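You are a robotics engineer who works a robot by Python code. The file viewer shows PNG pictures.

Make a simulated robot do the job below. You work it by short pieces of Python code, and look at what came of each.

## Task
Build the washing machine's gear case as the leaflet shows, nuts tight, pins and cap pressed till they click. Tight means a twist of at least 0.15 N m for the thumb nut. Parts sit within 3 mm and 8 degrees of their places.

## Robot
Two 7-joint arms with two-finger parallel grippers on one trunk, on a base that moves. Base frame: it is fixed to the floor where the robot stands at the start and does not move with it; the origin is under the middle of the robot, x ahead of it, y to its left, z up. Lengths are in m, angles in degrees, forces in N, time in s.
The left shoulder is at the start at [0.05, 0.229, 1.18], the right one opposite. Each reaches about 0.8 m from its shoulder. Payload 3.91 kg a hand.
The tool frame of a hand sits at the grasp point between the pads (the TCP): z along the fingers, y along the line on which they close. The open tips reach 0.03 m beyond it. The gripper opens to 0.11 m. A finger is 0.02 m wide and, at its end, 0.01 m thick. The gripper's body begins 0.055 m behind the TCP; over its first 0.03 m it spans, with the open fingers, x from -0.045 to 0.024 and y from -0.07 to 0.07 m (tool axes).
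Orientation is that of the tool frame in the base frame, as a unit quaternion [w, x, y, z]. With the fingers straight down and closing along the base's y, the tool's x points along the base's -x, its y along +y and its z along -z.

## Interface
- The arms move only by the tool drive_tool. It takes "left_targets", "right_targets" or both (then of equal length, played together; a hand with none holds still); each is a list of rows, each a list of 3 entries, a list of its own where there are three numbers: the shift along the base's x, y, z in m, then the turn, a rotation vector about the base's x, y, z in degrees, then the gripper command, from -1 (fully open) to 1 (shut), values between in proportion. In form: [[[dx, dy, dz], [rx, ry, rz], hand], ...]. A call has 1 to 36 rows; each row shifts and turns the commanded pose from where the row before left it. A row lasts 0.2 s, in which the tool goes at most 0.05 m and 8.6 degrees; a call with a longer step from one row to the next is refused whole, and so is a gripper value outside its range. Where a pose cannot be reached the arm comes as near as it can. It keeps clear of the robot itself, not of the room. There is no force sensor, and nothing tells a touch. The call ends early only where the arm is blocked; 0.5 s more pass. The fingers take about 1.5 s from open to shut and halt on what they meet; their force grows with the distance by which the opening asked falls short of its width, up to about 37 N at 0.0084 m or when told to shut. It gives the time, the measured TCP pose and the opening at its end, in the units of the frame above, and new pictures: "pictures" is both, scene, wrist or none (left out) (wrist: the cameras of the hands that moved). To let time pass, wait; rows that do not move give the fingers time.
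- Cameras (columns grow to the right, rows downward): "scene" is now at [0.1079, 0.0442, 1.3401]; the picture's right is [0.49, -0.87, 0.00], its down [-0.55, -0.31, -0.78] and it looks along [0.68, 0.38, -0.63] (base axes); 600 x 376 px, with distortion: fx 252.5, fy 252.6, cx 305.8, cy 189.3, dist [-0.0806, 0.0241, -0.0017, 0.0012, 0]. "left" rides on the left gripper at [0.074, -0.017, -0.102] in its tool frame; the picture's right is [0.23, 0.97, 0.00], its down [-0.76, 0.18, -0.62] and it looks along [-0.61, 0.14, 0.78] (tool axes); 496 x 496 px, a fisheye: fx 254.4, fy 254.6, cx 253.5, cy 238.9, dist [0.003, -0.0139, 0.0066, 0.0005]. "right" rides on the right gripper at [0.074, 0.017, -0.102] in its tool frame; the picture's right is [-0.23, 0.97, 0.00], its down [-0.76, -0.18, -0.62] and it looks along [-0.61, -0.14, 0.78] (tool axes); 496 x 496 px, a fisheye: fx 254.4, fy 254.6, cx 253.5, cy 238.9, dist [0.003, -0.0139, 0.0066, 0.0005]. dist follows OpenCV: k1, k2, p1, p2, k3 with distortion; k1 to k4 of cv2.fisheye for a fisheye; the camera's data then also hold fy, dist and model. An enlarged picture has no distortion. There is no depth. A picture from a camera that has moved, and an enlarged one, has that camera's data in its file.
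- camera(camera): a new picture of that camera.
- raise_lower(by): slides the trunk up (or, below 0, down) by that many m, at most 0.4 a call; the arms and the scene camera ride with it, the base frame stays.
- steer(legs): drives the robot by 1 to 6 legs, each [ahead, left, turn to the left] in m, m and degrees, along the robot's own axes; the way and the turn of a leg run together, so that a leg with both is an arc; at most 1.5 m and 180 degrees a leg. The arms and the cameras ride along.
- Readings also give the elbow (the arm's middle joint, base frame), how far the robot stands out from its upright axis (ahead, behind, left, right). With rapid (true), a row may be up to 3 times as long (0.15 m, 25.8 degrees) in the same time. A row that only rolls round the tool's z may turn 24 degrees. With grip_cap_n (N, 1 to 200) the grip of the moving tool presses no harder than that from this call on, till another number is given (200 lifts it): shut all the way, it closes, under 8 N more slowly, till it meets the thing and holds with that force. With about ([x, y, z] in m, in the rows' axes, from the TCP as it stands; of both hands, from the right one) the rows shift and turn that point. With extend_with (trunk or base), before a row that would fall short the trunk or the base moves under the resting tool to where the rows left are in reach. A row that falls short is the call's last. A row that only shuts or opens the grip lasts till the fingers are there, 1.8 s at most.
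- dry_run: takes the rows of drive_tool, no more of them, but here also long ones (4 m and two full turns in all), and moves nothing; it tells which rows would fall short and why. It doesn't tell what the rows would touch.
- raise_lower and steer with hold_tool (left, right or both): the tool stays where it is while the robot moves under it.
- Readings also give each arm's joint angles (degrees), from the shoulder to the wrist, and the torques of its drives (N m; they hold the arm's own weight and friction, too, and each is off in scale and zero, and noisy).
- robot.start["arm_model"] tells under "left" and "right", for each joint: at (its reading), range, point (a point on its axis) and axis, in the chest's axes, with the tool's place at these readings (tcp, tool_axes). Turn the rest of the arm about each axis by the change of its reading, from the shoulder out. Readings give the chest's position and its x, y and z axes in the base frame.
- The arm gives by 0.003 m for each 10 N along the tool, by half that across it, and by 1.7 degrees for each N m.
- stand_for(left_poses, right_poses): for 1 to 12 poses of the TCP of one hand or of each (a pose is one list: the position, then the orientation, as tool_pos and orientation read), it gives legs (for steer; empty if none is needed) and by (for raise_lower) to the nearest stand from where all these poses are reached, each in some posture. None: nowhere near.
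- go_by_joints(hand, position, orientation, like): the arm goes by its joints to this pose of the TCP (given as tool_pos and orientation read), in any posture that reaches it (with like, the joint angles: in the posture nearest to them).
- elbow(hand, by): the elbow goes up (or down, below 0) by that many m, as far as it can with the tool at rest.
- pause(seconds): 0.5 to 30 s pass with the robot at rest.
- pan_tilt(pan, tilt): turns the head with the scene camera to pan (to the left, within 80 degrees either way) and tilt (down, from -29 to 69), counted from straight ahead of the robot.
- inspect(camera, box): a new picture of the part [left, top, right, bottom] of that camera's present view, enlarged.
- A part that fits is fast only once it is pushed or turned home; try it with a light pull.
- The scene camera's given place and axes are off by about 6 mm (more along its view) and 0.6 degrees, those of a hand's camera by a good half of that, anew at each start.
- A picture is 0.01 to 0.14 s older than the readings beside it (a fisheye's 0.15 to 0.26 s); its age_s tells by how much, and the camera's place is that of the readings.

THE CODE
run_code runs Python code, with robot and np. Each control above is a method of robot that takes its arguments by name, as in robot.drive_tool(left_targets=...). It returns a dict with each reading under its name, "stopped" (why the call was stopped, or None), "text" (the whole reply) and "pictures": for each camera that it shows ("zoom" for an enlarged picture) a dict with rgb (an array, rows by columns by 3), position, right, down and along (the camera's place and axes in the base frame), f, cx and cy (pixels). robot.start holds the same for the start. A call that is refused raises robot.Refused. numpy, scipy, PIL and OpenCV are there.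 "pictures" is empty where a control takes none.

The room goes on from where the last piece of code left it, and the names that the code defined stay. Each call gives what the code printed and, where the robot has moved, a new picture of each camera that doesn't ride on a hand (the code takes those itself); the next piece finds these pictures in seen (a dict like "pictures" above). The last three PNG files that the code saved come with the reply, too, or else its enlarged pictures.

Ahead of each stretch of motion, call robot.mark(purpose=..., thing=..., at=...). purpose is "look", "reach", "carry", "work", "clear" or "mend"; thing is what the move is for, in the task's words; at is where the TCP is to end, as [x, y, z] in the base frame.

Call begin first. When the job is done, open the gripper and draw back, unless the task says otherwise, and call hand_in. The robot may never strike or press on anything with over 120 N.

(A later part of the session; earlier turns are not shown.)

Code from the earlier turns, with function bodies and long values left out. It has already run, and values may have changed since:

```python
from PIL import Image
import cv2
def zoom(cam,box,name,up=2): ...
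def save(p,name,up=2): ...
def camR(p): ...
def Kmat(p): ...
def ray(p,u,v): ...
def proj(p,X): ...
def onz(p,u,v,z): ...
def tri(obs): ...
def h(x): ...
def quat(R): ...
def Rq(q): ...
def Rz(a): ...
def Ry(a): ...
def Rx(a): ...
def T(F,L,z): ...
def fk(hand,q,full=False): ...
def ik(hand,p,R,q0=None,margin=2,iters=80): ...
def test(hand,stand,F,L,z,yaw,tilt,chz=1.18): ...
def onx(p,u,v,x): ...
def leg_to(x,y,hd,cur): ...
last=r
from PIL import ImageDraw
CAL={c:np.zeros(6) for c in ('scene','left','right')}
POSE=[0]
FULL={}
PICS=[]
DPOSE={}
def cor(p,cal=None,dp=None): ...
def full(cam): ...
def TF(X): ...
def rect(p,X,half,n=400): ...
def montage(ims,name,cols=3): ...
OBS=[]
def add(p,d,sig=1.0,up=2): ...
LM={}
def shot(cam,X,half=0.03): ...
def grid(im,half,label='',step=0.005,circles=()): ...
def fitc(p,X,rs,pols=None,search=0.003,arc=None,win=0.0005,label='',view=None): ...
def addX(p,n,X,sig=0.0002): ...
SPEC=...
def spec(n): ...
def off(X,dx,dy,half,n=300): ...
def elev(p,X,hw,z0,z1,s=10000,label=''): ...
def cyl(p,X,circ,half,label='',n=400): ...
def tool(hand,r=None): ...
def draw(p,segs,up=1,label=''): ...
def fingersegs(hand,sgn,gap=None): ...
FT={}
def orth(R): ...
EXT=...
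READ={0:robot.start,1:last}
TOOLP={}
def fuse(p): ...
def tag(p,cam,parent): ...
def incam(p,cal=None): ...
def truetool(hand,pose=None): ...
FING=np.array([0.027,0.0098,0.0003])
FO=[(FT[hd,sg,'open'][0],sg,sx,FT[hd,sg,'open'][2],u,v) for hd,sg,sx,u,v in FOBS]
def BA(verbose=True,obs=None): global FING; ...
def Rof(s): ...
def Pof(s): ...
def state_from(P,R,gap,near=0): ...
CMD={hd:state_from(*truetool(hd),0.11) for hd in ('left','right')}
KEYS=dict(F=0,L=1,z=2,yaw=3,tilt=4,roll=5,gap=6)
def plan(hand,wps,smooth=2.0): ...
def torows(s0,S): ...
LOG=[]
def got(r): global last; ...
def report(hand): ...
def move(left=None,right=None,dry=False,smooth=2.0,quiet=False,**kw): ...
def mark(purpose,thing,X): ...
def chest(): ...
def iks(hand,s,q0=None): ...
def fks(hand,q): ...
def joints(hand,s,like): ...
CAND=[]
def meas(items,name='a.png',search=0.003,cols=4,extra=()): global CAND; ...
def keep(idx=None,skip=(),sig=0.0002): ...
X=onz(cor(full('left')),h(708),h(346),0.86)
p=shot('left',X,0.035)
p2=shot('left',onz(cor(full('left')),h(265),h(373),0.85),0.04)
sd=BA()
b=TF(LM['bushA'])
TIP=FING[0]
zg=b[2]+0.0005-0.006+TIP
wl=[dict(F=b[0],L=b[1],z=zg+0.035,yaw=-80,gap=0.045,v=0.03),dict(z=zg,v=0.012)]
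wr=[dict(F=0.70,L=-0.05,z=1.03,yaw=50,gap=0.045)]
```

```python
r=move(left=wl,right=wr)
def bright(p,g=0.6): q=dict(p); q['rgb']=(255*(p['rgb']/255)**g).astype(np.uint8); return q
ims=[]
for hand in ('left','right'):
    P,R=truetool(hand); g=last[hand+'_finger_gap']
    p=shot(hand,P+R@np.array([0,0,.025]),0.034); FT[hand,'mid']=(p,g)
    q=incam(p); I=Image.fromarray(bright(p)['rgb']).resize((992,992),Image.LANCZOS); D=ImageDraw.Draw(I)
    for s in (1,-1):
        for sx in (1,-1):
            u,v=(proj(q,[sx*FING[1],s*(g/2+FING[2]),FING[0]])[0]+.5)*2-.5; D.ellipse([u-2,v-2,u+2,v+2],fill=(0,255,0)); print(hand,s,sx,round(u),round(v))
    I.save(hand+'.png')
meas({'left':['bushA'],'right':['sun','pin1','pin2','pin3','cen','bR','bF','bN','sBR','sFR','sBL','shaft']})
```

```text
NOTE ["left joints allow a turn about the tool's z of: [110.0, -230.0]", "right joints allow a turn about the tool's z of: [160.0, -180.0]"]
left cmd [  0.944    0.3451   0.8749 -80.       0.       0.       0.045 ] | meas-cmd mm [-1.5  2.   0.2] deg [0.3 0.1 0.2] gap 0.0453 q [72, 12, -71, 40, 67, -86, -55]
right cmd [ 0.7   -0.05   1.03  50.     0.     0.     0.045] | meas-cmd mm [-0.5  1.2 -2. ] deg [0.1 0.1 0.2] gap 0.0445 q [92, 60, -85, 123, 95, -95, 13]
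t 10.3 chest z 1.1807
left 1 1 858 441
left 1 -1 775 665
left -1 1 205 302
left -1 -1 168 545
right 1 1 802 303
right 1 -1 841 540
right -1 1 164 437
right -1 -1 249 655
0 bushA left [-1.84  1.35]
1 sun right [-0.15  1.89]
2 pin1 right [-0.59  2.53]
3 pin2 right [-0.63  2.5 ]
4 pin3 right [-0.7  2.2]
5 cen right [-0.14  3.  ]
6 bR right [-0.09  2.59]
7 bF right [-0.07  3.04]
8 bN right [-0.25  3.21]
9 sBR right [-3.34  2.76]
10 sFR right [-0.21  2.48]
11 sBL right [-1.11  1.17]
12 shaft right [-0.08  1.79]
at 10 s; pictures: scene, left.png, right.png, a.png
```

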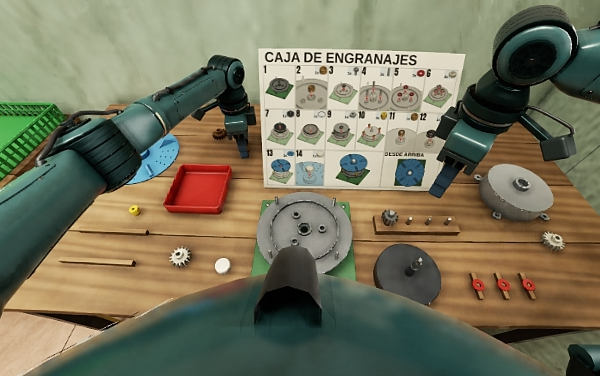

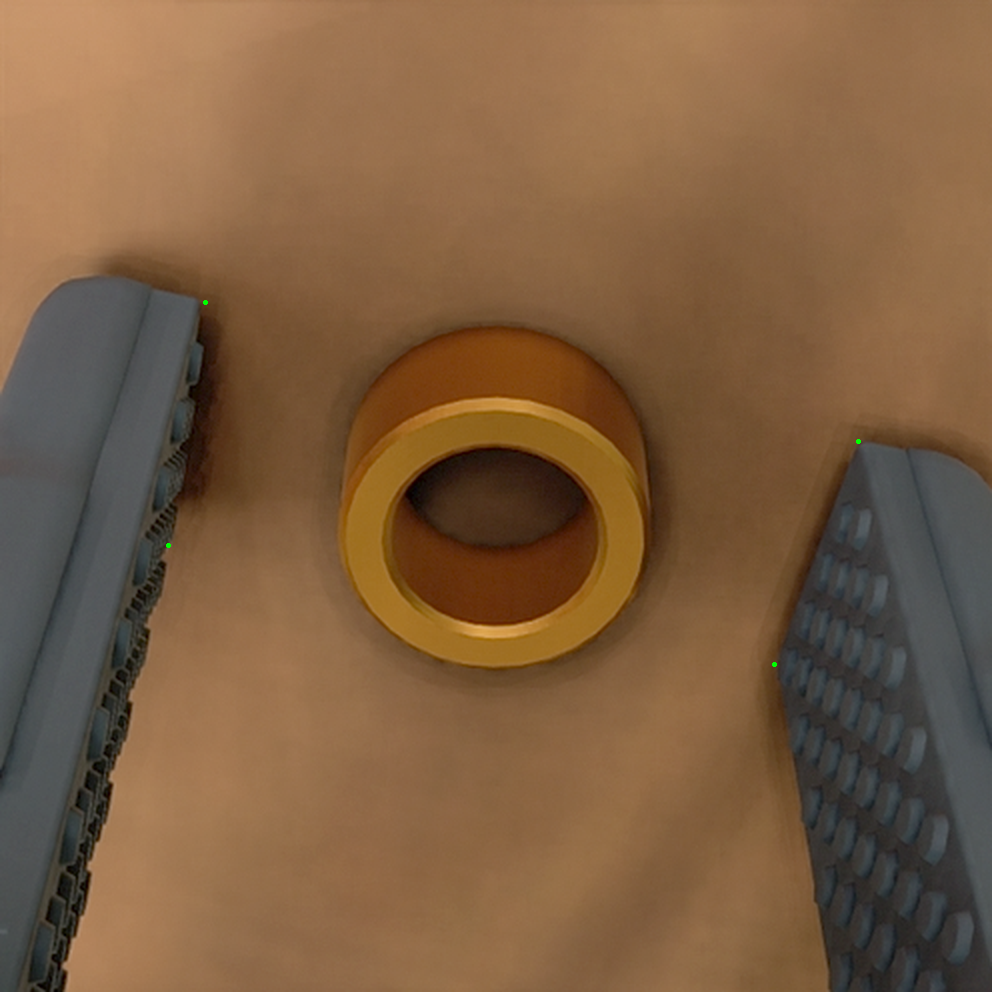

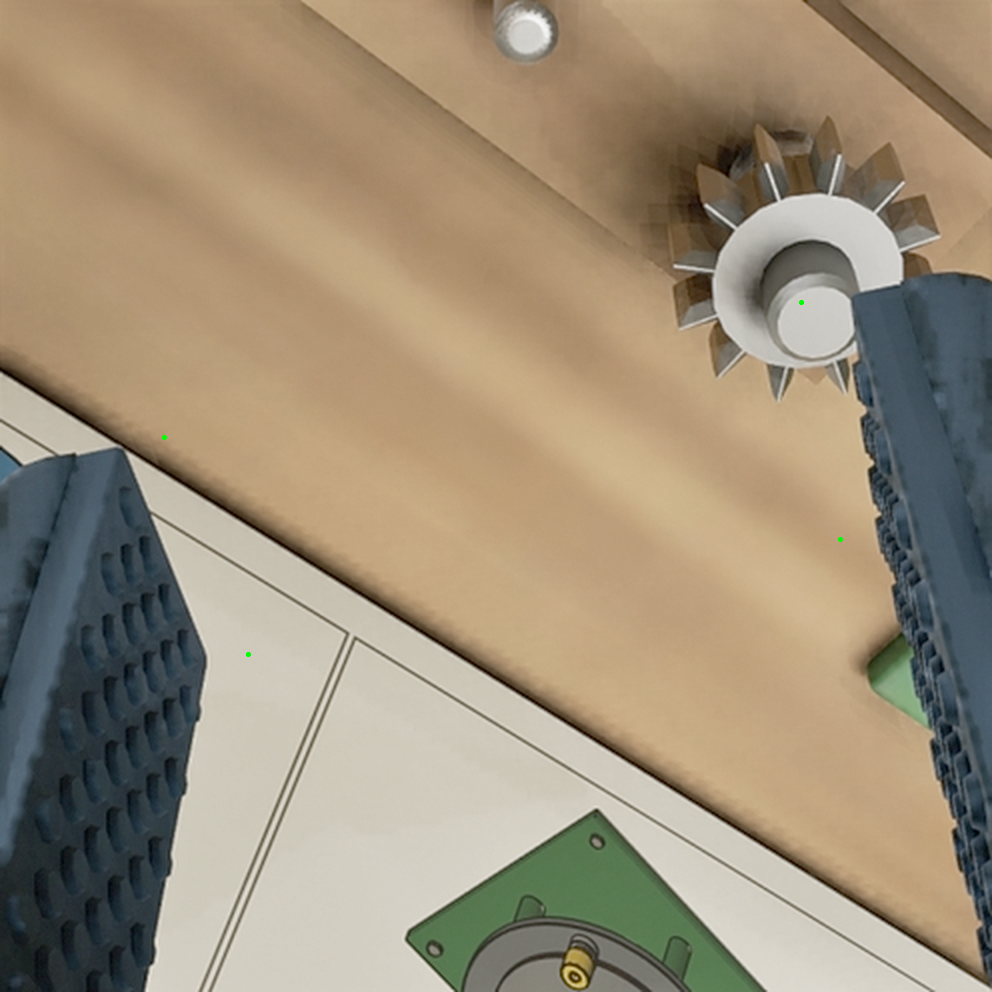

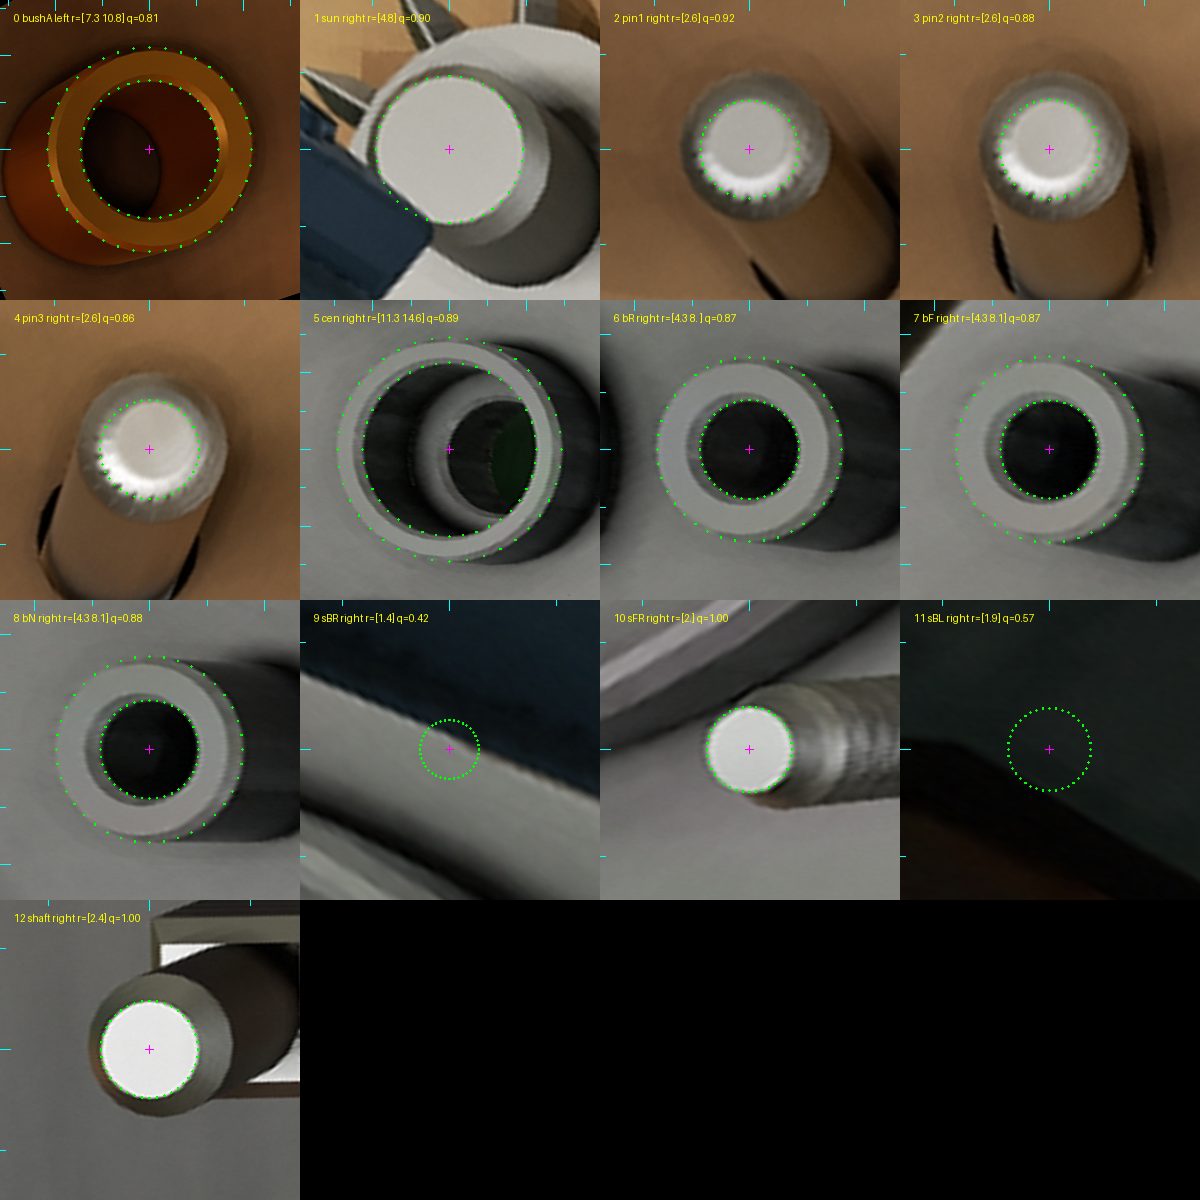

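```python
for hand in ('left','right'):
    p,g=FT[hand,'mid']; print(p['age_s'],p['f'])
    P,R=truetool(hand); p2=shot(hand,P+R@np.array([0,0,.025]),0.034); print(p2['age_s'],p2['f'],p2['position'],p['position'])
    montage([bright(p)['rgb'],bright(p2)['rgb']],hand+'.png',2); FT[hand,'mid2']=(p2,g)
print(LOG[-1])
```

```text
0.176 1077.0
0.176 1077.0 [0.6937 0.7249 0.9764] [0.6937 0.7249 0.9764]
0.213 1057.0
0.213 1057.0 [0.6285 0.1479 1.1291] [0.6285 0.1479 1.1291]
time_s: 10.3
left_tool_pos: [0.7474, 0.671, 0.8751]
left_orientation: [0.002, 0.485, 0.875, 0.001]
left_finger_gap: 0.0453
left_joint angles: [72.1, 11.8, -70.6, 39.6, 67.0, -85.9, -54.6]
left_joint torques: [16.9, -0.16, 4.22, 0.92, 0.05, 0.02, 0.02]
left_elbow: [0.4487, 0.6725, 1.0941]
right_tool_pos: [0.668, 0.2133, 1.028]
right_orientation: [0.0, -0.586, 0.81, 0.002]
right_finger_gap: 0.0445
right_joint angles: [92.3, 60.5, -85.1, 122.8, 94.7, -95.0, 12.9]
right_joint torques: [9.7, -0.48, 5.54, -0.84, -0.04, -0.03, -0.14]
right_elbow: [0.6209, -0.0823, 1.1918]
left joints allow a turn about the tool's z of: [110.0, -230.0]
right joints allow a turn about the tool's z of: [160.0, -180.0]
trunk travel left (down, up): [-0.4, 0.103]
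robot x, y, heading: [0.2336, 0.2859, 22.0]
stands out: [0.682, 0.295, 0.343, 0.55]
chest position: [0.2324, 0.2862, 1.1807]
chest axes: [[0.9262, 0.377, 0.0], [-0.377, 0.9262, 0.0], [0.0, -0.0001, 1.0]]
head pan, tilt: [0.1, 52.0]
at 10 s; pictures: left.png, right.png
```

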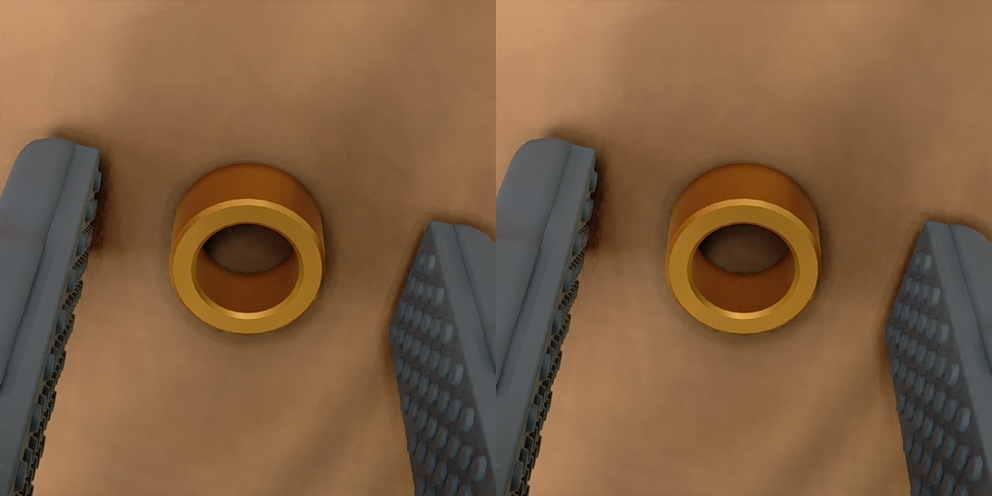

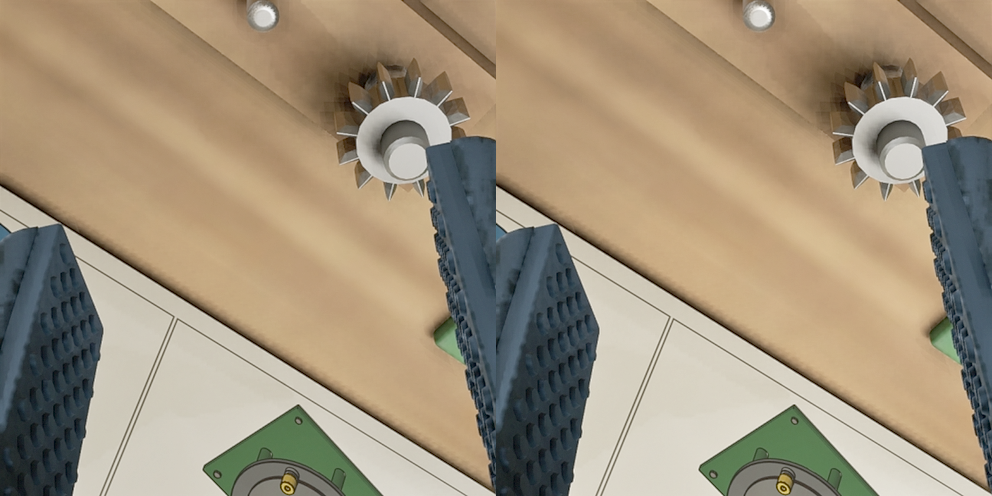

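```python
oldC=list(CAND)
got(robot.pause(seconds=0.5)); report('left'); report('right')
for hand in ('left','right'):
    f=full(hand); t,Rc=EXT[hand]; R2=camR(f).T@Rc; print(hand,'cam-derived - cmd',(TF(np.array(f['position'])-R2@t)-CMD[hand][:3])*1000)
    f=FULL[(hand,POSE[0]-1)]; R2=camR(f).T@Rc; print(hand,'before',(TF(np.array(f['position'])-R2@t)-CMD[hand][:3])*1000)
meas({'left':['bushA'],'right':['sun','pin1','pin2','pin3','cen','bR','bF','bN','sFR','shaft']},search=0.004)
hand='right';P,R=truetool(hand); g=last[hand+'_finger_gap']; p=shot(hand,P+R@np.array([0,0,.025]),0.034); FT[hand,'mid']=(p,g); save(bright(p),'b.png')
```

```text
left cmd [  0.944    0.3451   0.8749 -80.       0.       0.       0.045 ] | meas-cmd mm [-1.4  2.   0.2] deg [0.3 0.1 0.2] gap 0.0453 q [72, 12, -71, 40, 67, -86, -55]
right cmd [ 0.7   -0.05   1.03  50.     0.     0.     0.045] | meas-cmd mm [-0.5  1.2 -1.8] deg [0.1 0.1 0.2] gap 0.0445 q [92, 60, -85, 123, 95, -95, 13]
left cam-derived - cmd [-1.0222  2.1549 -0.325 ]
left before [-1.0638  2.06   -0.325 ]
right cam-derived - cmd [-0.5883  1.3072 -2.5262]
right before [-0.6627  1.2803 -2.6186]
0 bushA left [-1.88  1.56]
1 sun right [0.28 1.64]
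2 pin1 right [-0.22  2.22]
3 pin2 right [-0.32  2.24]
4 pin3 right [-0.44  1.97]
5 cen right [0.59 2.57]
6 bR right [0.58 2.22]
7 bF right [0.67 2.57]
8 bN right [0.53 2.82]
9 sFR right [0.49 2.26]
10 shaft right [0.4  1.71]
at 11 s; pictures: scene, a.png, b.png
```

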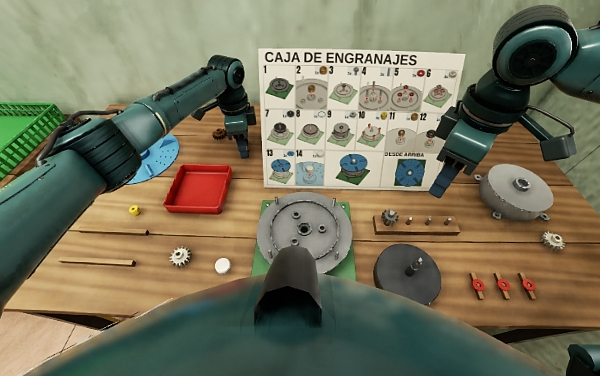

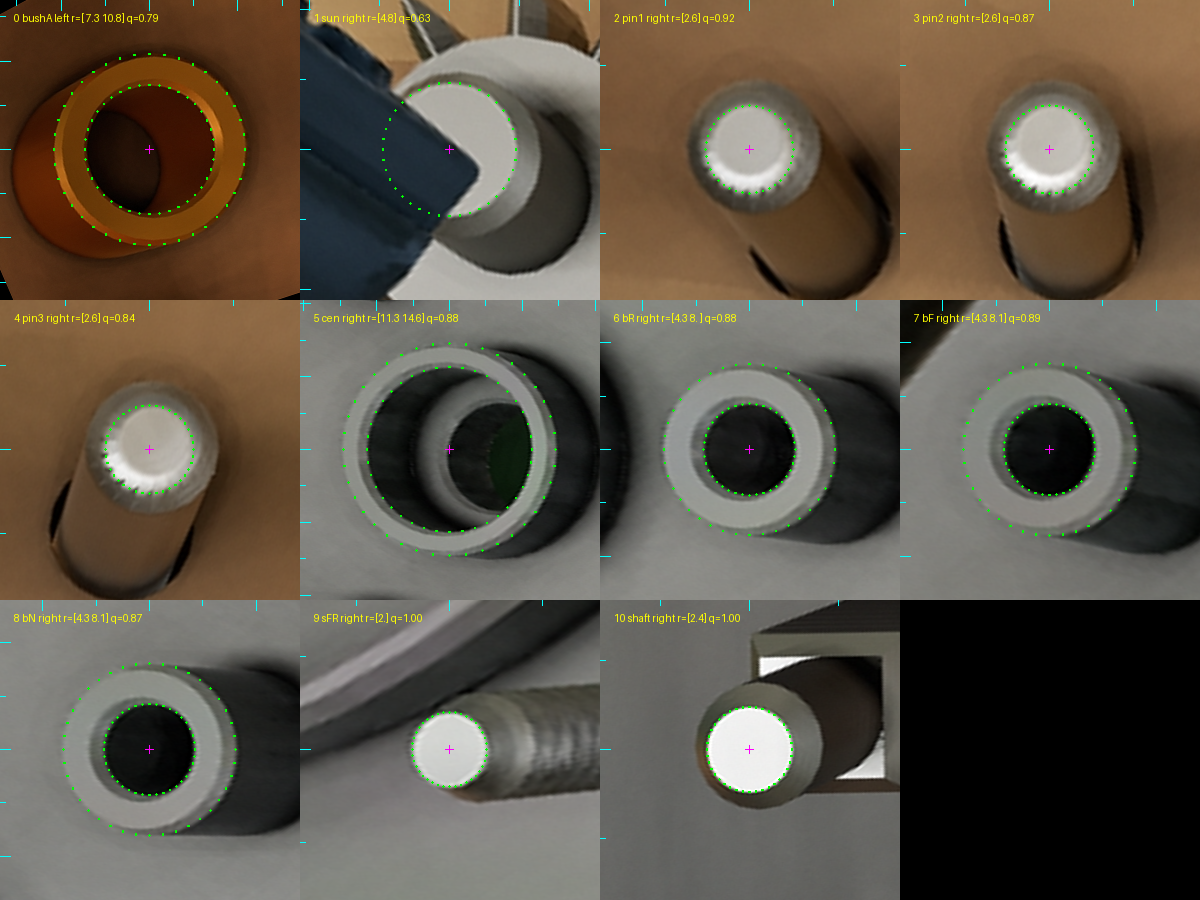

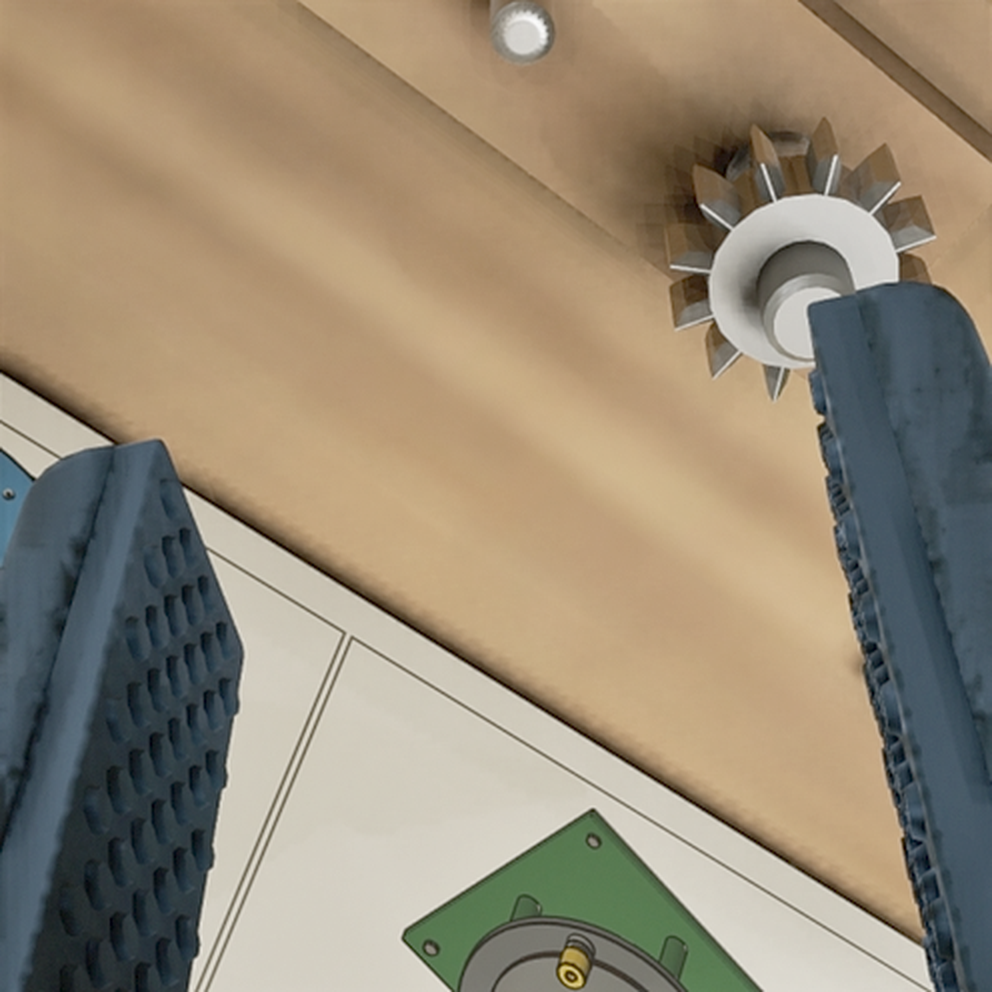

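```python
CMDAT={2:{'left':np.array([0.91,0.39,0.99,-70,0,0,.11])},3:{k:v.copy() for k,v in CMD.items()},4:{k:v.copy() for k,v in CMD.items()}}
PSIG={}
def fuse(p):
    hand=p['cam']
    if hand=='scene': return
    k=(hand,p['pose']); t,Rc=EXT[hand]
    if k not in TOOLP:
        P,R=tool(hand,READ[p['pose']]); R2=camR(p).T@Rc; Rm=orth(R+R2); P2=np.array(p['position'])-Rm@t; Pm=0.6*P+0.4*P2; PSIG[k]=0.0011
        c=CMDAT.get(p['pose'],{}).get(hand)
        if c is not None and np.linalg.norm(Pof(c)-Pm)<0.0045:
            Pm=0.35*Pm+0.65*Pof(c); Rm=orth(Rm+Rof(c)); PSIG[k]=0.0007
        TOOLP[k]=(Pm,Rm)
    P,R=TOOLP[k]; p['pos0']=P+R@t; p['R0']=Rc@R.T; p['Rp']=p['R0']
keep(skip=(1,),sig=0.0002); addX(oldC[1][0],'sun',oldC[1][2],.0002) if False else None
addX(CAND[1][0],'sun',CAND[1][2],.0002)
TOOLP.clear()
for p in PICS: fuse(p)
for hd,l in (('left',[(1,1,862,443),(1,-1,778,668),(-1,1,198,299)]),('right',[(1,1,809,302),(-1,1,161,438),(-1,-1,244,654)])):
    for s,sx,u,v in l: FO.append((FT[hd,'mid'][0],s,sx,FT[hd,'mid'][1],h(u),h(v)))
import inspect as _i
src_sp="sp=np.concatenate([[.0011]*3+[.002]*3 if k[0]=='scene' else [PSIG[k]]*3+[.002]*3 for k in keys])"
def BA(verbose=True,obs=None):
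    global FING
    obs=OBS if obs is None else obs
    cnt={}
    for o in obs: cnt.setdefault(o[1],set()).add((o[0]['cam'],o[0]['pose']))
    names=[n for n in cnt if len(cnt[n])>=2]; obs=[o for o in obs if o[1] in names]
    X0=[LM[n] if n in LM else tri([(cor(o[0]),o[2],o[3]) for o in obs if o[1]==n])[0] for n in names]
    keys=sorted({(o[0]['cam'],o[0]['pose']) for o in obs}); cams=['scene','left','right']
    x0=np.r_[np.concatenate([CAL[c] for c in cams]),np.concatenate([DPOSE.get(k,np.zeros(6)) for k in keys]),np.concatenate(X0),FING]
    sc=np.r_[[.004,.004,.007],[.008]*3,[.002,.002,.0035],[.005]*3,[.002,.002,.0035],[.005]*3]
    sp=np.concatenate([[.0011]*3+[.002]*3 if k[0]=='scene' else [PSIG[k]]*3+[.002]*3 for k in keys])
    byp={}
    for i,o in enumerate(obs): byp.setdefault((o[0]['cam'],o[0]['pose']),[]).append(i)
    ni=np.array([names.index(o[1]) for o in obs]); nk=len(keys)*6; nl=3*len(names)
    Bv=np.array([camR(o[0])@ray(o[0],o[2],o[3])[1] for o in obs]); E1=np.cross(Bv,[0,1,0]); E1/=np.linalg.norm(E1,axis=1)[:,None]; E2=np.cross(Bv,E1)
    sg=np.array([o[4]*np.linalg.norm(ray(o[0],o[2]+1,o[3])[1]-ray(o[0],o[2],o[3])[1]) for o in obs])
    def res(x):
        X=x[18+nk:18+nk+nl].reshape(-1,3); out=np.zeros((len(obs),2)); fg=x[-3:]
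        for k,idx in byp.items():
            p=obs[idx[0]][0]; ci=cams.index(k[0]); ki=keys.index(k); q=cor(p,x[ci*6:ci*6+6],x[18+ki*6:24+ki*6])
            c=(X[ni[idx]]-q['position'])@np.array([q['right'],q['down'],q['along']]).T; c/=np.linalg.norm(c,axis=1)[:,None]
            out[idx]=np.c_[(c*E1[idx]).sum(1),(c*E2[idx]).sum(1)]/sg[idx,None]
        fo=[(proj(incam(p,x[cams.index(p['cam'])*6:][:6]),[sx*fg[1],s*(g/2+fg[2]),fg[0]])[0]-[u,v])/(p['f']*0.0015) for p,s,sx,g,u,v in FO]
        return np.r_[out.ravel(),x[:18]/sc,x[18:18+nk]/sp,np.ravel(fo),(fg-[.029,.0098,.0003])/[.003,.0005,.0005]]
    from scipy.sparse import lil_matrix
    nr=len(res(x0)); Sp=lil_matrix((nr,len(x0)),dtype=int)
    for i,o in enumerate(obs):
        ci=cams.index(o[0]['cam']); ki=keys.index((o[0]['cam'],o[0]['pose']))
        Sp[2*i:2*i+2,ci*6:ci*6+6]=1; Sp[2*i:2*i+2,18+ki*6:24+ki*6]=1; Sp[2*i:2*i+2,18+nk+3*ni[i]:21+nk+3*ni[i]]=1
    for j in range(18+nk): Sp[2*len(obs)+j,j]=1
    Sp[2*len(obs)+18+nk:,6:18]=1; Sp[2*len(obs)+18+nk:,-3:]=1
    from scipy.optimize._numdiff import approx_derivative, group_columns
    Sp=Sp.tocsr(); gr=group_columns(Sp); x=x0
    for it in range(4):
        r=res(x); J=approx_derivative(res,x,method='2-point',abs_step=1e-6,sparsity=(Sp,gr)).toarray()
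        w=np.ones(len(r)); e=np.repeat(np.linalg.norm(r[:2*len(obs)].reshape(-1,2),axis=1),2); w[:2*len(obs)]=1/np.sqrt(1+(e/2.5)**2) if it>0 else 1
        Jw=J*w[:,None]; H=Jw.T@Jw; x=x-np.linalg.solve(H,Jw.T@(r*w))
    sd=np.sqrt(np.diag(np.linalg.inv(H))); r=res(x); FING=x[-3:].copy()
    for i,c in enumerate(cams):
        CAL[c]=x[i*6:i*6+6].copy()
        if verbose: print(c,(CAL[c][:3]*1000).round(1),np.degrees(CAL[c][3:]).round(2),'sd',(sd[i*6:i*6+3]*1000).round(1),np.degrees(sd[i*6+3:i*6+6]).round(2))
    for i,k in enumerate(keys): DPOSE[k]=x[18+i*6:24+i*6].copy()
    for i,n in enumerate(names): LM[n]=x[18+nk+3*i:21+nk+3*i].copy()
    e=np.linalg.norm(r[:2*len(obs)].reshape(-1,2),axis=1)
    if verbose: print('fing',(FING*1000).round(2),'rms f',r[2*len(obs)+18+nk:-3].std().round(2),'pose rms',r[2*len(obs)+18:2*len(obs)+18+nk].std().round(2))
    print('BA rms',np.sqrt((e**2).mean()).round(2),[(obs[i][0]['cam'],obs[i][0]['pose'],obs[i][1],float(e[i].round(1))) for i in np.argsort(-e)[:4]])
    return {n:sd[18+nk+3*i:21+nk+3*i] for i,n in enumerate(names)}
def got(r):
    global last
    last=r; POSE[0]+=1; READ[POSE[0]]=r
def stamp(): CMDAT[POSE[0]]={k:v.copy() for k,v in CMD.items()}
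sd=BA()
for n in ('cen','bR','bushA','sun','pin1'): print(n,TF(LM[n]),(sd[n]*1000).round(1))
def intool(hand,X): P,R=truetool(hand); return R.T@(np.array(X)-P)
print('bush in tool',intool('left',LM['bushA'])*1000, 'true-cmd',[(TF(truetool(hd)[0])-CMD[hd][:3])*1000 for hd in CMD])
```

```text
scene [ 3.9 -0.3  3.4] [0.33 0.32 0.11] sd [1.2 1.5 1.6] [0.12 0.11 0.12]
left [ 0.9  0.7 -5.7] [-0.16 -0.07 -0.1 ] sd [0.3 1.  1.3] [0.11 0.09 0.07]
right [ 0.4 -4.1 -3.5] [ 0.09 -0.01  0.04] sd [0.3 1.  1.2] [0.11 0.1  0.07]
fing [28.86  9.86  0.92] rms f 0.49 pose rms 0.47
BA rms 0.66 [('left', 1, 'pin2', 2.5), ('scene', 1, 'seal', 2.3), ('right', 1, 'cover', 2.2), ('left', 1, 'sun', 1.7)]
cen [0.6724 0.1803 0.898 ] [0.5 0.5 1.6]
bR [0.6717 0.1465 0.9001] [0.5 0.5 1.6]
bushA [0.9431 0.3455 0.8526] [0.6 0.5 1.7]
sun [0.7089 0.0044 0.8969] [0.6 0.6 1.6]
pin1 [ 0.7078 -0.0408  0.876 ] [0.6 0.6 1.7]
bush in tool [ 0.0795 -0.8199 22.5554] true-cmd [array([-0.175 ,  0.4598,  0.2211]), array([-0.6612,  0.4907, -1.1912])]
at 11 s; pictures: none, as the robot has not moved
```

```python
def plan(hand,wps,smooth=2.0):
    s=CMD[hand].copy(); S=[s.copy()]; ts=[0.]
    for w in wps:
        n=s.copy()
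        if 'X' in w: n[:3]=TF(w['X'])
        for k,i in KEYS.items():
            if k in w: n[i]=w[k]
            if 'd'+k in w: n[i]+=w['d'+k]
        ang=np.linalg.norm(n[3:6]-s[3:6])
        if np.linalg.norm(n[:3]-s[:3])<1e-9 and np.abs(n[4:6]).max()<1e-6 and np.abs(s[4:6]).max()<1e-6: wd=20
        else: wd=8
        dt=max(np.linalg.norm(n[:3]-s[:3])/w.get('v',0.04),ang/w.get('w',wd),w.get('rows',0),1e-3)
        S.append(n); ts.append(ts[-1]+dt); s=n
    S=np.array(S); ts=np.array(ts); N=max(1,int(np.ceil(ts[-1]+smooth-1e-6))); ts=ts*max(1e-3,(N-smooth))/ts[-1]
    of=np.linspace(0,smooth,9); out=[]
    for k in range(1,N+1):
        row=[np.interp(k-of,ts,S[:,i]).mean() for i in range(6)]
        j=int(np.clip(np.searchsorted(ts,k-0.5-smooth/2),1,len(S)-1)) if k<N else len(S)-1
        out.append(row+[S[j,6]])
    return np.array(out)
def move(left=None,right=None,dry=False,smooth=2.0,quiet=False,hold=1,**kw):
    P={hd:plan(hd,w,smooth) for hd,w in (('left',left),('right',right)) if w}
    N=max(len(v) for v in P.values())+hold
    for hd in P: P[hd]=np.vstack([P[hd]]+[P[hd][-1:]]*(N-len(P[hd])))
    if dry:
        k=max(1,int(np.ceil(N/36))); idx=sorted(set(list(range(k-1,N,k))+[N-1]))[-36:]
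        r=robot.dry_run(**{hd+'_targets':torows(CMD[hd],P[hd][idx]) for hd in P}); print(N,'rows:',r['text']); return r
    for i in range(0,N,36):
        r=robot.drive_tool(**{hd+'_targets':torows(CMD[hd],P[hd][i:i+36]) for hd in P},**kw); got(r); LOG.append(r['text'])
        for hd in P: CMD[hd]=P[hd][i:i+36][-1].copy()
        extra=[l for l in r['text'].split('\n') if not any(l.startswith(k) for k in ('time_s','left_','right_','trunk travel','robot x','stands out','chest','head pan','left joints allow','right joints allow'))]
        if extra: print('NOTE',extra)
        if r['stopped']: print('STOPPED',r['stopped']); raise RuntimeError('stopped')
        stamp()
    if not quiet:
        for hd in P: report(hd)
    return r
def safemove(**kw):
    k2={k:v for k,v in kw.items() if k in('left','right','smooth')}
    r=move(dry=True,**k2)
    if 'every row is in reach' not in r['text']: raise RuntimeError('not in reach')
    return move(**kw)
def grip(hand,gap,cap=None,hold=0):
    kw={} if cap is None else {'grip_cap_n':cap}
    CMD[hand][6]=gap; g=float(np.clip(1-2*gap/0.11,-1,1))
    r=robot.drive_tool(**{hand+'_targets':[[[0,0,0],[0,0,0],g]]*(1+hold)},**kw); got(r); stamp(); LOG.append(r['text']); print(hand,'gap',r[hand+'_finger_gap'],r['stopped'] or ''); return r
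HELD={}
def held(hand,zt,rs,pols,xy=(0,0),search=0.003,arc=None,label='held',win=0.0005):
    """fit circles of a held, upright part at depth zt of the tool; returns the centre in the tool frame"""
    P,R=truetool(hand); X=P+R@np.array([xy[0],xy[1],zt]); p=shot(hand,X,max(rs)+search+0.008)
    Xc,rr,ov=fitc(p,X,rs,pols,search=search,arc=arc,label=label,win=win); t=R.T@(Xc-P); print(label,'in tool',(t*1000).round(2),'r',(rr*1000).round(2)); return t,ov,p
zt=intool('left',LM['bushA'])[2]
grip('left',0,cap=20,hold=1)
t0,ov0,p0=held('left',zt,[.0073,.0109],[1,0])
mark('carry','bronze bush',LM['cen']+[0,0,0.018])
safemove(left=[dict(dz=0.025,v=0.02),dict(F=0.925,L=0.385,z=0.975,yaw=-25)])
t1,ov1,p1=held('left',zt,[.0073,.0109],[1,0])
montage([ov0,ov1],'a.png'); save(full('left'),'b.png')
```

```text
left gap 0.021 
held in tool [ 0.13 -0.17 22.55] r [ 7.25 10.84]
12 rows: every row is in reach
left cmd [  0.925   0.385   0.975 -25.      0.      0.      0.   ] | meas-cmd mm [-0.4 -1.1  0.3] deg [ 0.1 -0.   0.1] gap 0.0210 q [76, 22, -65, 57, 68, -99, 5]
held in tool [-0.31 -0.11 22.56] r [ 7.88 10.39]
at 15 s; pictures: scene, a.png, b.png
```

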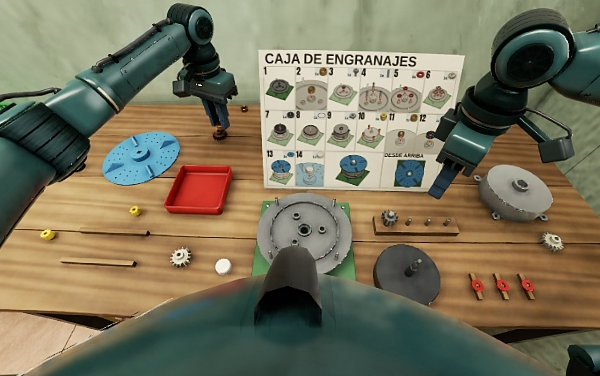

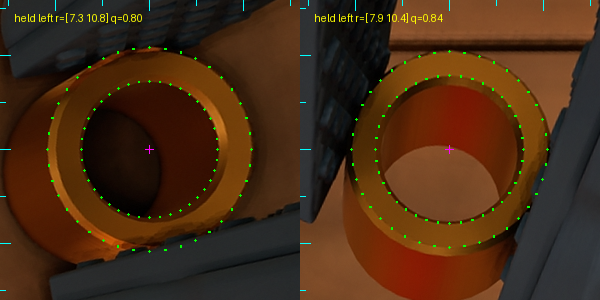

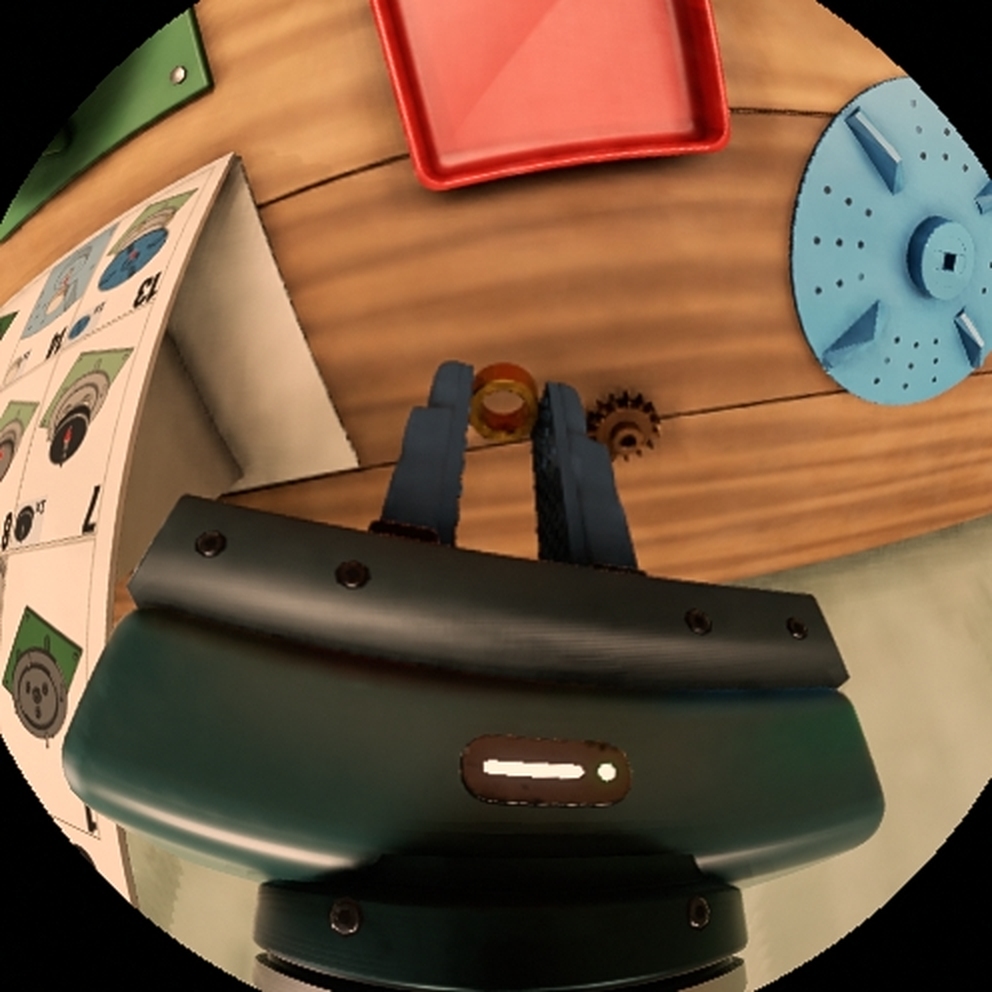

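```python
def tcp_for(Xpart,t,yaw,tilt=0): return np.array(Xpart)-Rof([0,0,0,yaw,tilt,0])@np.array(t)
tb=np.array([0.0000,-0.00015,0.02255+0.0115])   # bush bottom in the tool frame
X=tcp_for(LM['cen']+[0,0,0.0085],tb,-30); x=TF(X)
safemove(left=[dict(F=0.80,L=0.34,z=0.985),dict(F=x[0],L=x[1],z=0.972,yaw=-30),dict(z=x[2],v=0.012)])
t1,ov1,p1=held('left',zt,[.0073,.0109],[1,0])
meas({'left':['cen','bN','bR','bF','sFL','sFR','sBL'],'right':['bR','bN']},extra=[ov1])
P,R=truetool('left'); Xb=P+R@tb
montage([shot('left',Xb,0.035)['rgb'],shot('right',Xb,0.03)['rgb'],shot('scene',Xb,0.03)['rgb']],'b.png')
```

```text
15 rows: every row is in reach
left cmd [  0.6725   0.1804   0.9406 -30.       0.       0.       0.    ] | meas-cmd mm [-1.4 -0.1  0.7] deg [ 0.  -0.2  0.1] gap 0.0210 q [74, 16, -84, 110, 76, -97, 62]
held in tool [-0.45 -0.11 22.55] r [ 7.83 10.47]
0 cen left [-0.76  0.75]
1 bN left [-0.68  0.65]
2 bR left [-0.5  0.8]
3 bF left [-1.01  1.13]
4 sFL left [-0.42  0.24]
5 sFR left [-0.31  1.03]
6 sBL left [-1.03  0.36]
7 bR right [1.03 0.79]
8 bN right [0.89 1.16]
at 18 s; pictures: scene, a.png, b.png
```

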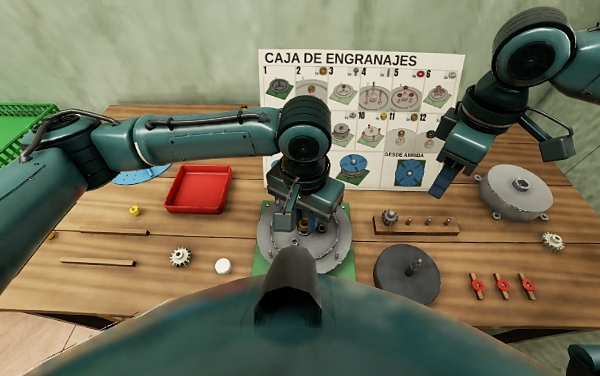

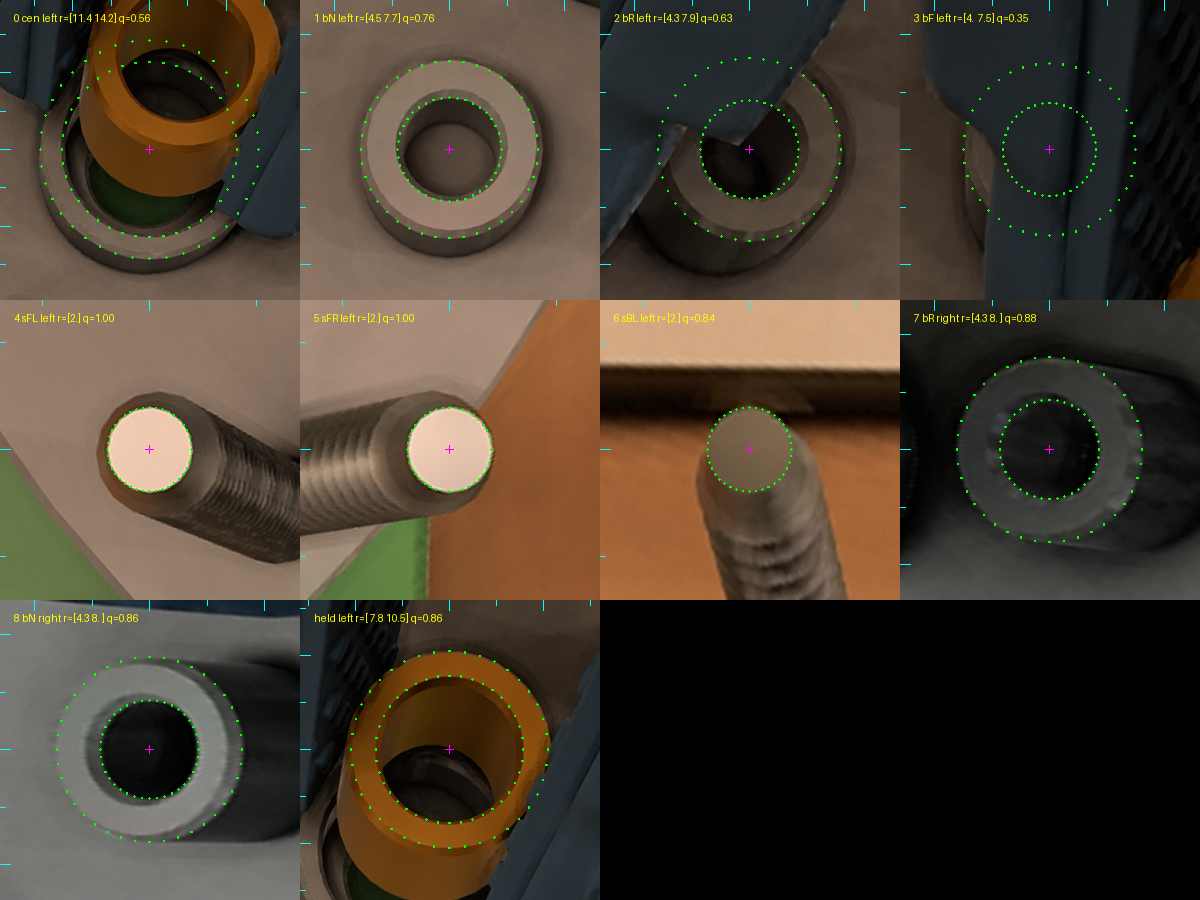

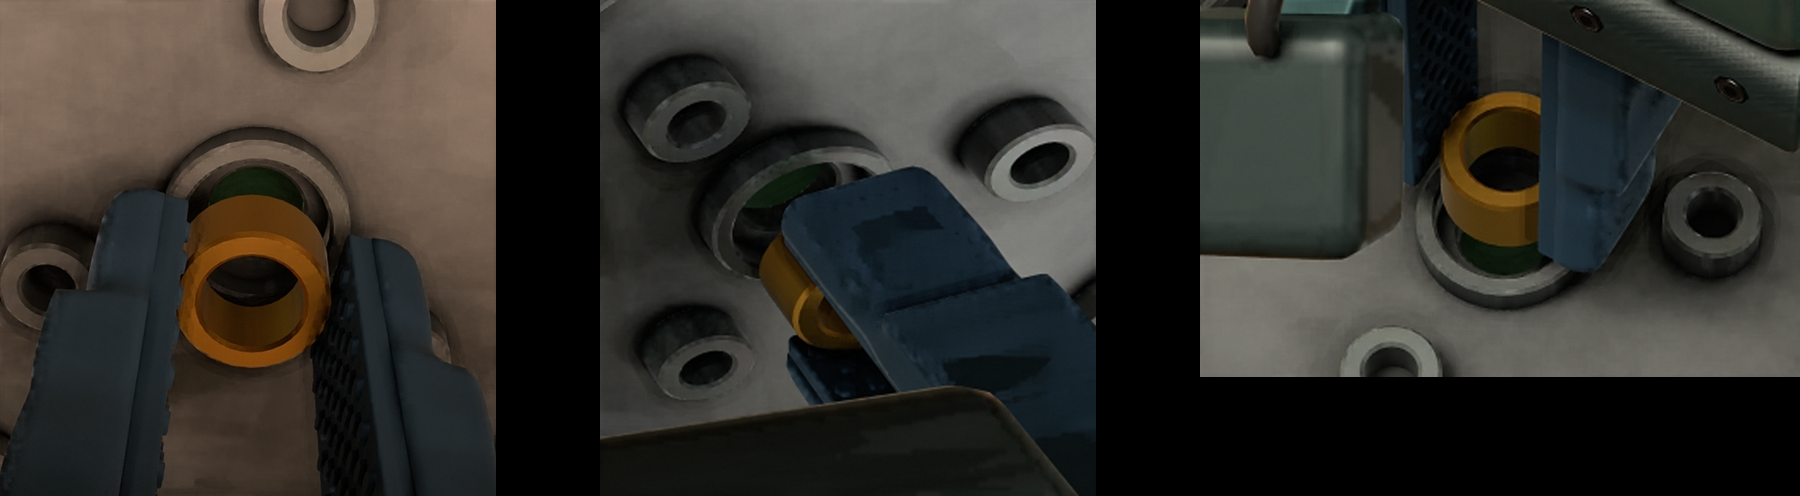

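```python
keep(idx=(0,1,2,4,5,6),sig=0.00015)
sd=BA()
tb=np.array([0,0,intool('left',LM['cen'])[2]*0+0.0])
def heldpos(hand,p,t):
    """re-express a tool-frame point seen in picture p (after a calibration change keeps the same depth)"""
    return t
zt=(truetool('left',4)[1].T@(LM['bushA']-truetool('left',4)[0]))[2]; print('zt',zt)
t1,ov1,p1=held('left',zt-0.0005,[.00785,.01045],[0,0])
tb=t1+[0,0,0.012]
def offs(hand,t,X):
    P,R=truetool(hand); d=TF(X)-TF(P+R@np.array(t)); print('target - part (F,L,z) mm',(d*1000).round(2),'| true-cmd',((TF(P)-CMD[hand][:3])*1000).round(2),'tilt',state_from(P,R,0)[4:6].round(2)); return d
d=offs('left',tb,LM['cen']+[0,0,0.0005])
print(TF(LM['cen']))
```

```text
scene [ 3.8 -0.   3.4] [0.33 0.31 0.12] sd [1.2 1.5 1.6] [0.12 0.11 0.11]
left [ 0.9  0.8 -5.7] [-0.14 -0.07 -0.09] sd [0.3 1.  1.2] [0.11 0.09 0.07]
right [ 0.4 -4.1 -3.5] [ 0.09 -0.01  0.04] sd [0.3 1.  1.2] [0.11 0.1  0.07]
fing [28.84  9.86  0.92] rms f 0.49 pose rms 0.47
BA rms 0.66 [('left', 1, 'pin2', 2.5), ('scene', 1, 'seal', 2.3), ('right', 1, 'cover', 2.2), ('left', 1, 'sun', 1.7)]
zt 0.022566170516958604
held in tool [-0.21 -0.15 22.07] r [ 7.8  10.45]
target - part (F,L,z) mm [-0.18  0.59 -9.12] | true-cmd [-0.07 -0.38  0.92] tilt [-0.09  0.03]
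[0.6723 0.1805 0.8978]
at 18 s; pictures: 220_zoom.png
```

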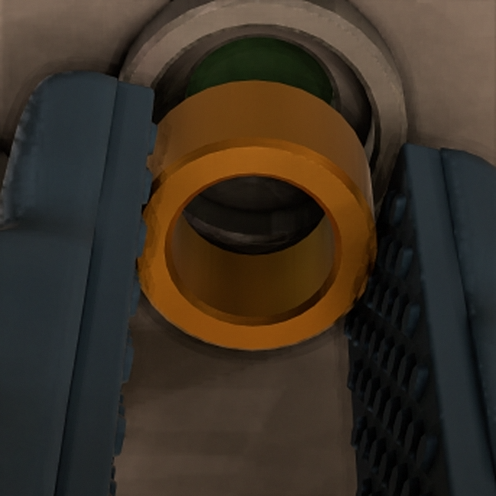

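```python
move(left=[dict(dF=d[0],dL=d[1],dz=-0.005,v=0.005),dict(dz=d[2]+0.005-0.0045,v=0.003)],smooth=1)
t1,ov1,p1=held('left',zt-0.0005,[.00785,.01045],[0,0])
P,R=truetool('left'); Xb=P+R@tb
montage([bright(shot('left',Xb,0.03))['rgb'],bright(shot('right',Xb,0.03))['rgb'],bright(shot('scene',Xb,0.03))['rgb']],'b.png')
```

```text
left cmd [  0.6723   0.181    0.927  -30.       0.       0.       0.    ] | meas-cmd mm [-1.6 -0.   4.9] deg [ 0.  -0.1 -0.1] gap 0.0212 q [73, 16, -85, 110, 75, -96, 61]
held in tool [-0.54  0.21 22.06] r [ 8.   10.67]
at 20 s; pictures: scene, b.png
```

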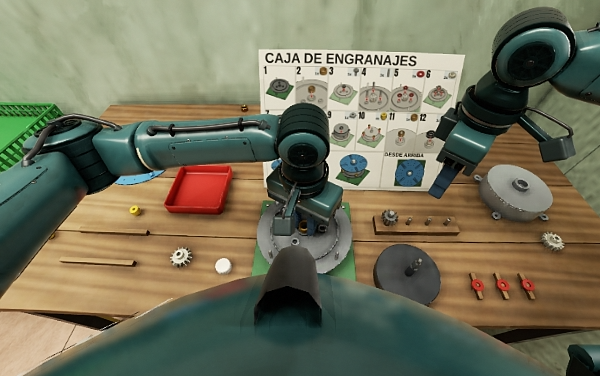

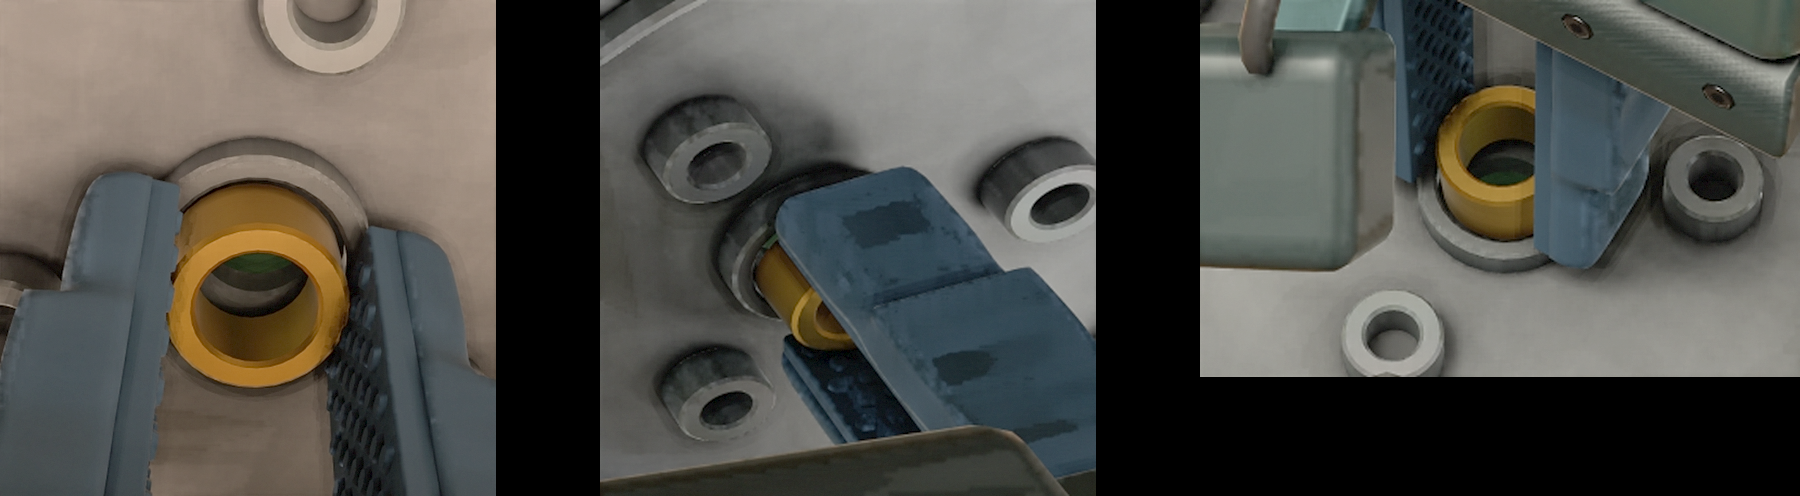

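```python
meas({'left':['bN','sFL','sFR','sBL','sBR'],'scene':['bN','bR','sFL','sFR','sBR'],'right':['bR','bN','bF','sFR']},extra=[ov1],cols=5)
Xr=LM['cen']+[0,0,0.0005]
ims=[]
for cam in ('left','scene','right'):
    p=bright(shot(cam,Xr+[0,0,.004],0.022)); ims.append(p['rgb'])
montage([cv2.resize(i,None,fx=1.3,fy=1.3,interpolation=cv2.INTER_CUBIC) for i in ims],'b.png')
```

```text
0 bN left [-0.76  0.29]
1 sFL left [-0.76  0.36]
2 sFR left [-0.47 -0.11]
3 sBL left [-0.57  0.58]
4 sBR left [-0.77 -1.51]
5 bN scene [-0.56  0.15]
6 bR scene [0.05 0.07]
7 sFL scene [-0.41  0.15]
8 sFR scene [-0.43  0.09]
9 sBR scene [-0.23  2.95]
10 bR right [1.31 0.73]
11 bN right [1.2  1.15]
12 bF right [1.46 1.  ]
13 sFR right [1.01 0.83]
at 20 s; pictures: a.png
```

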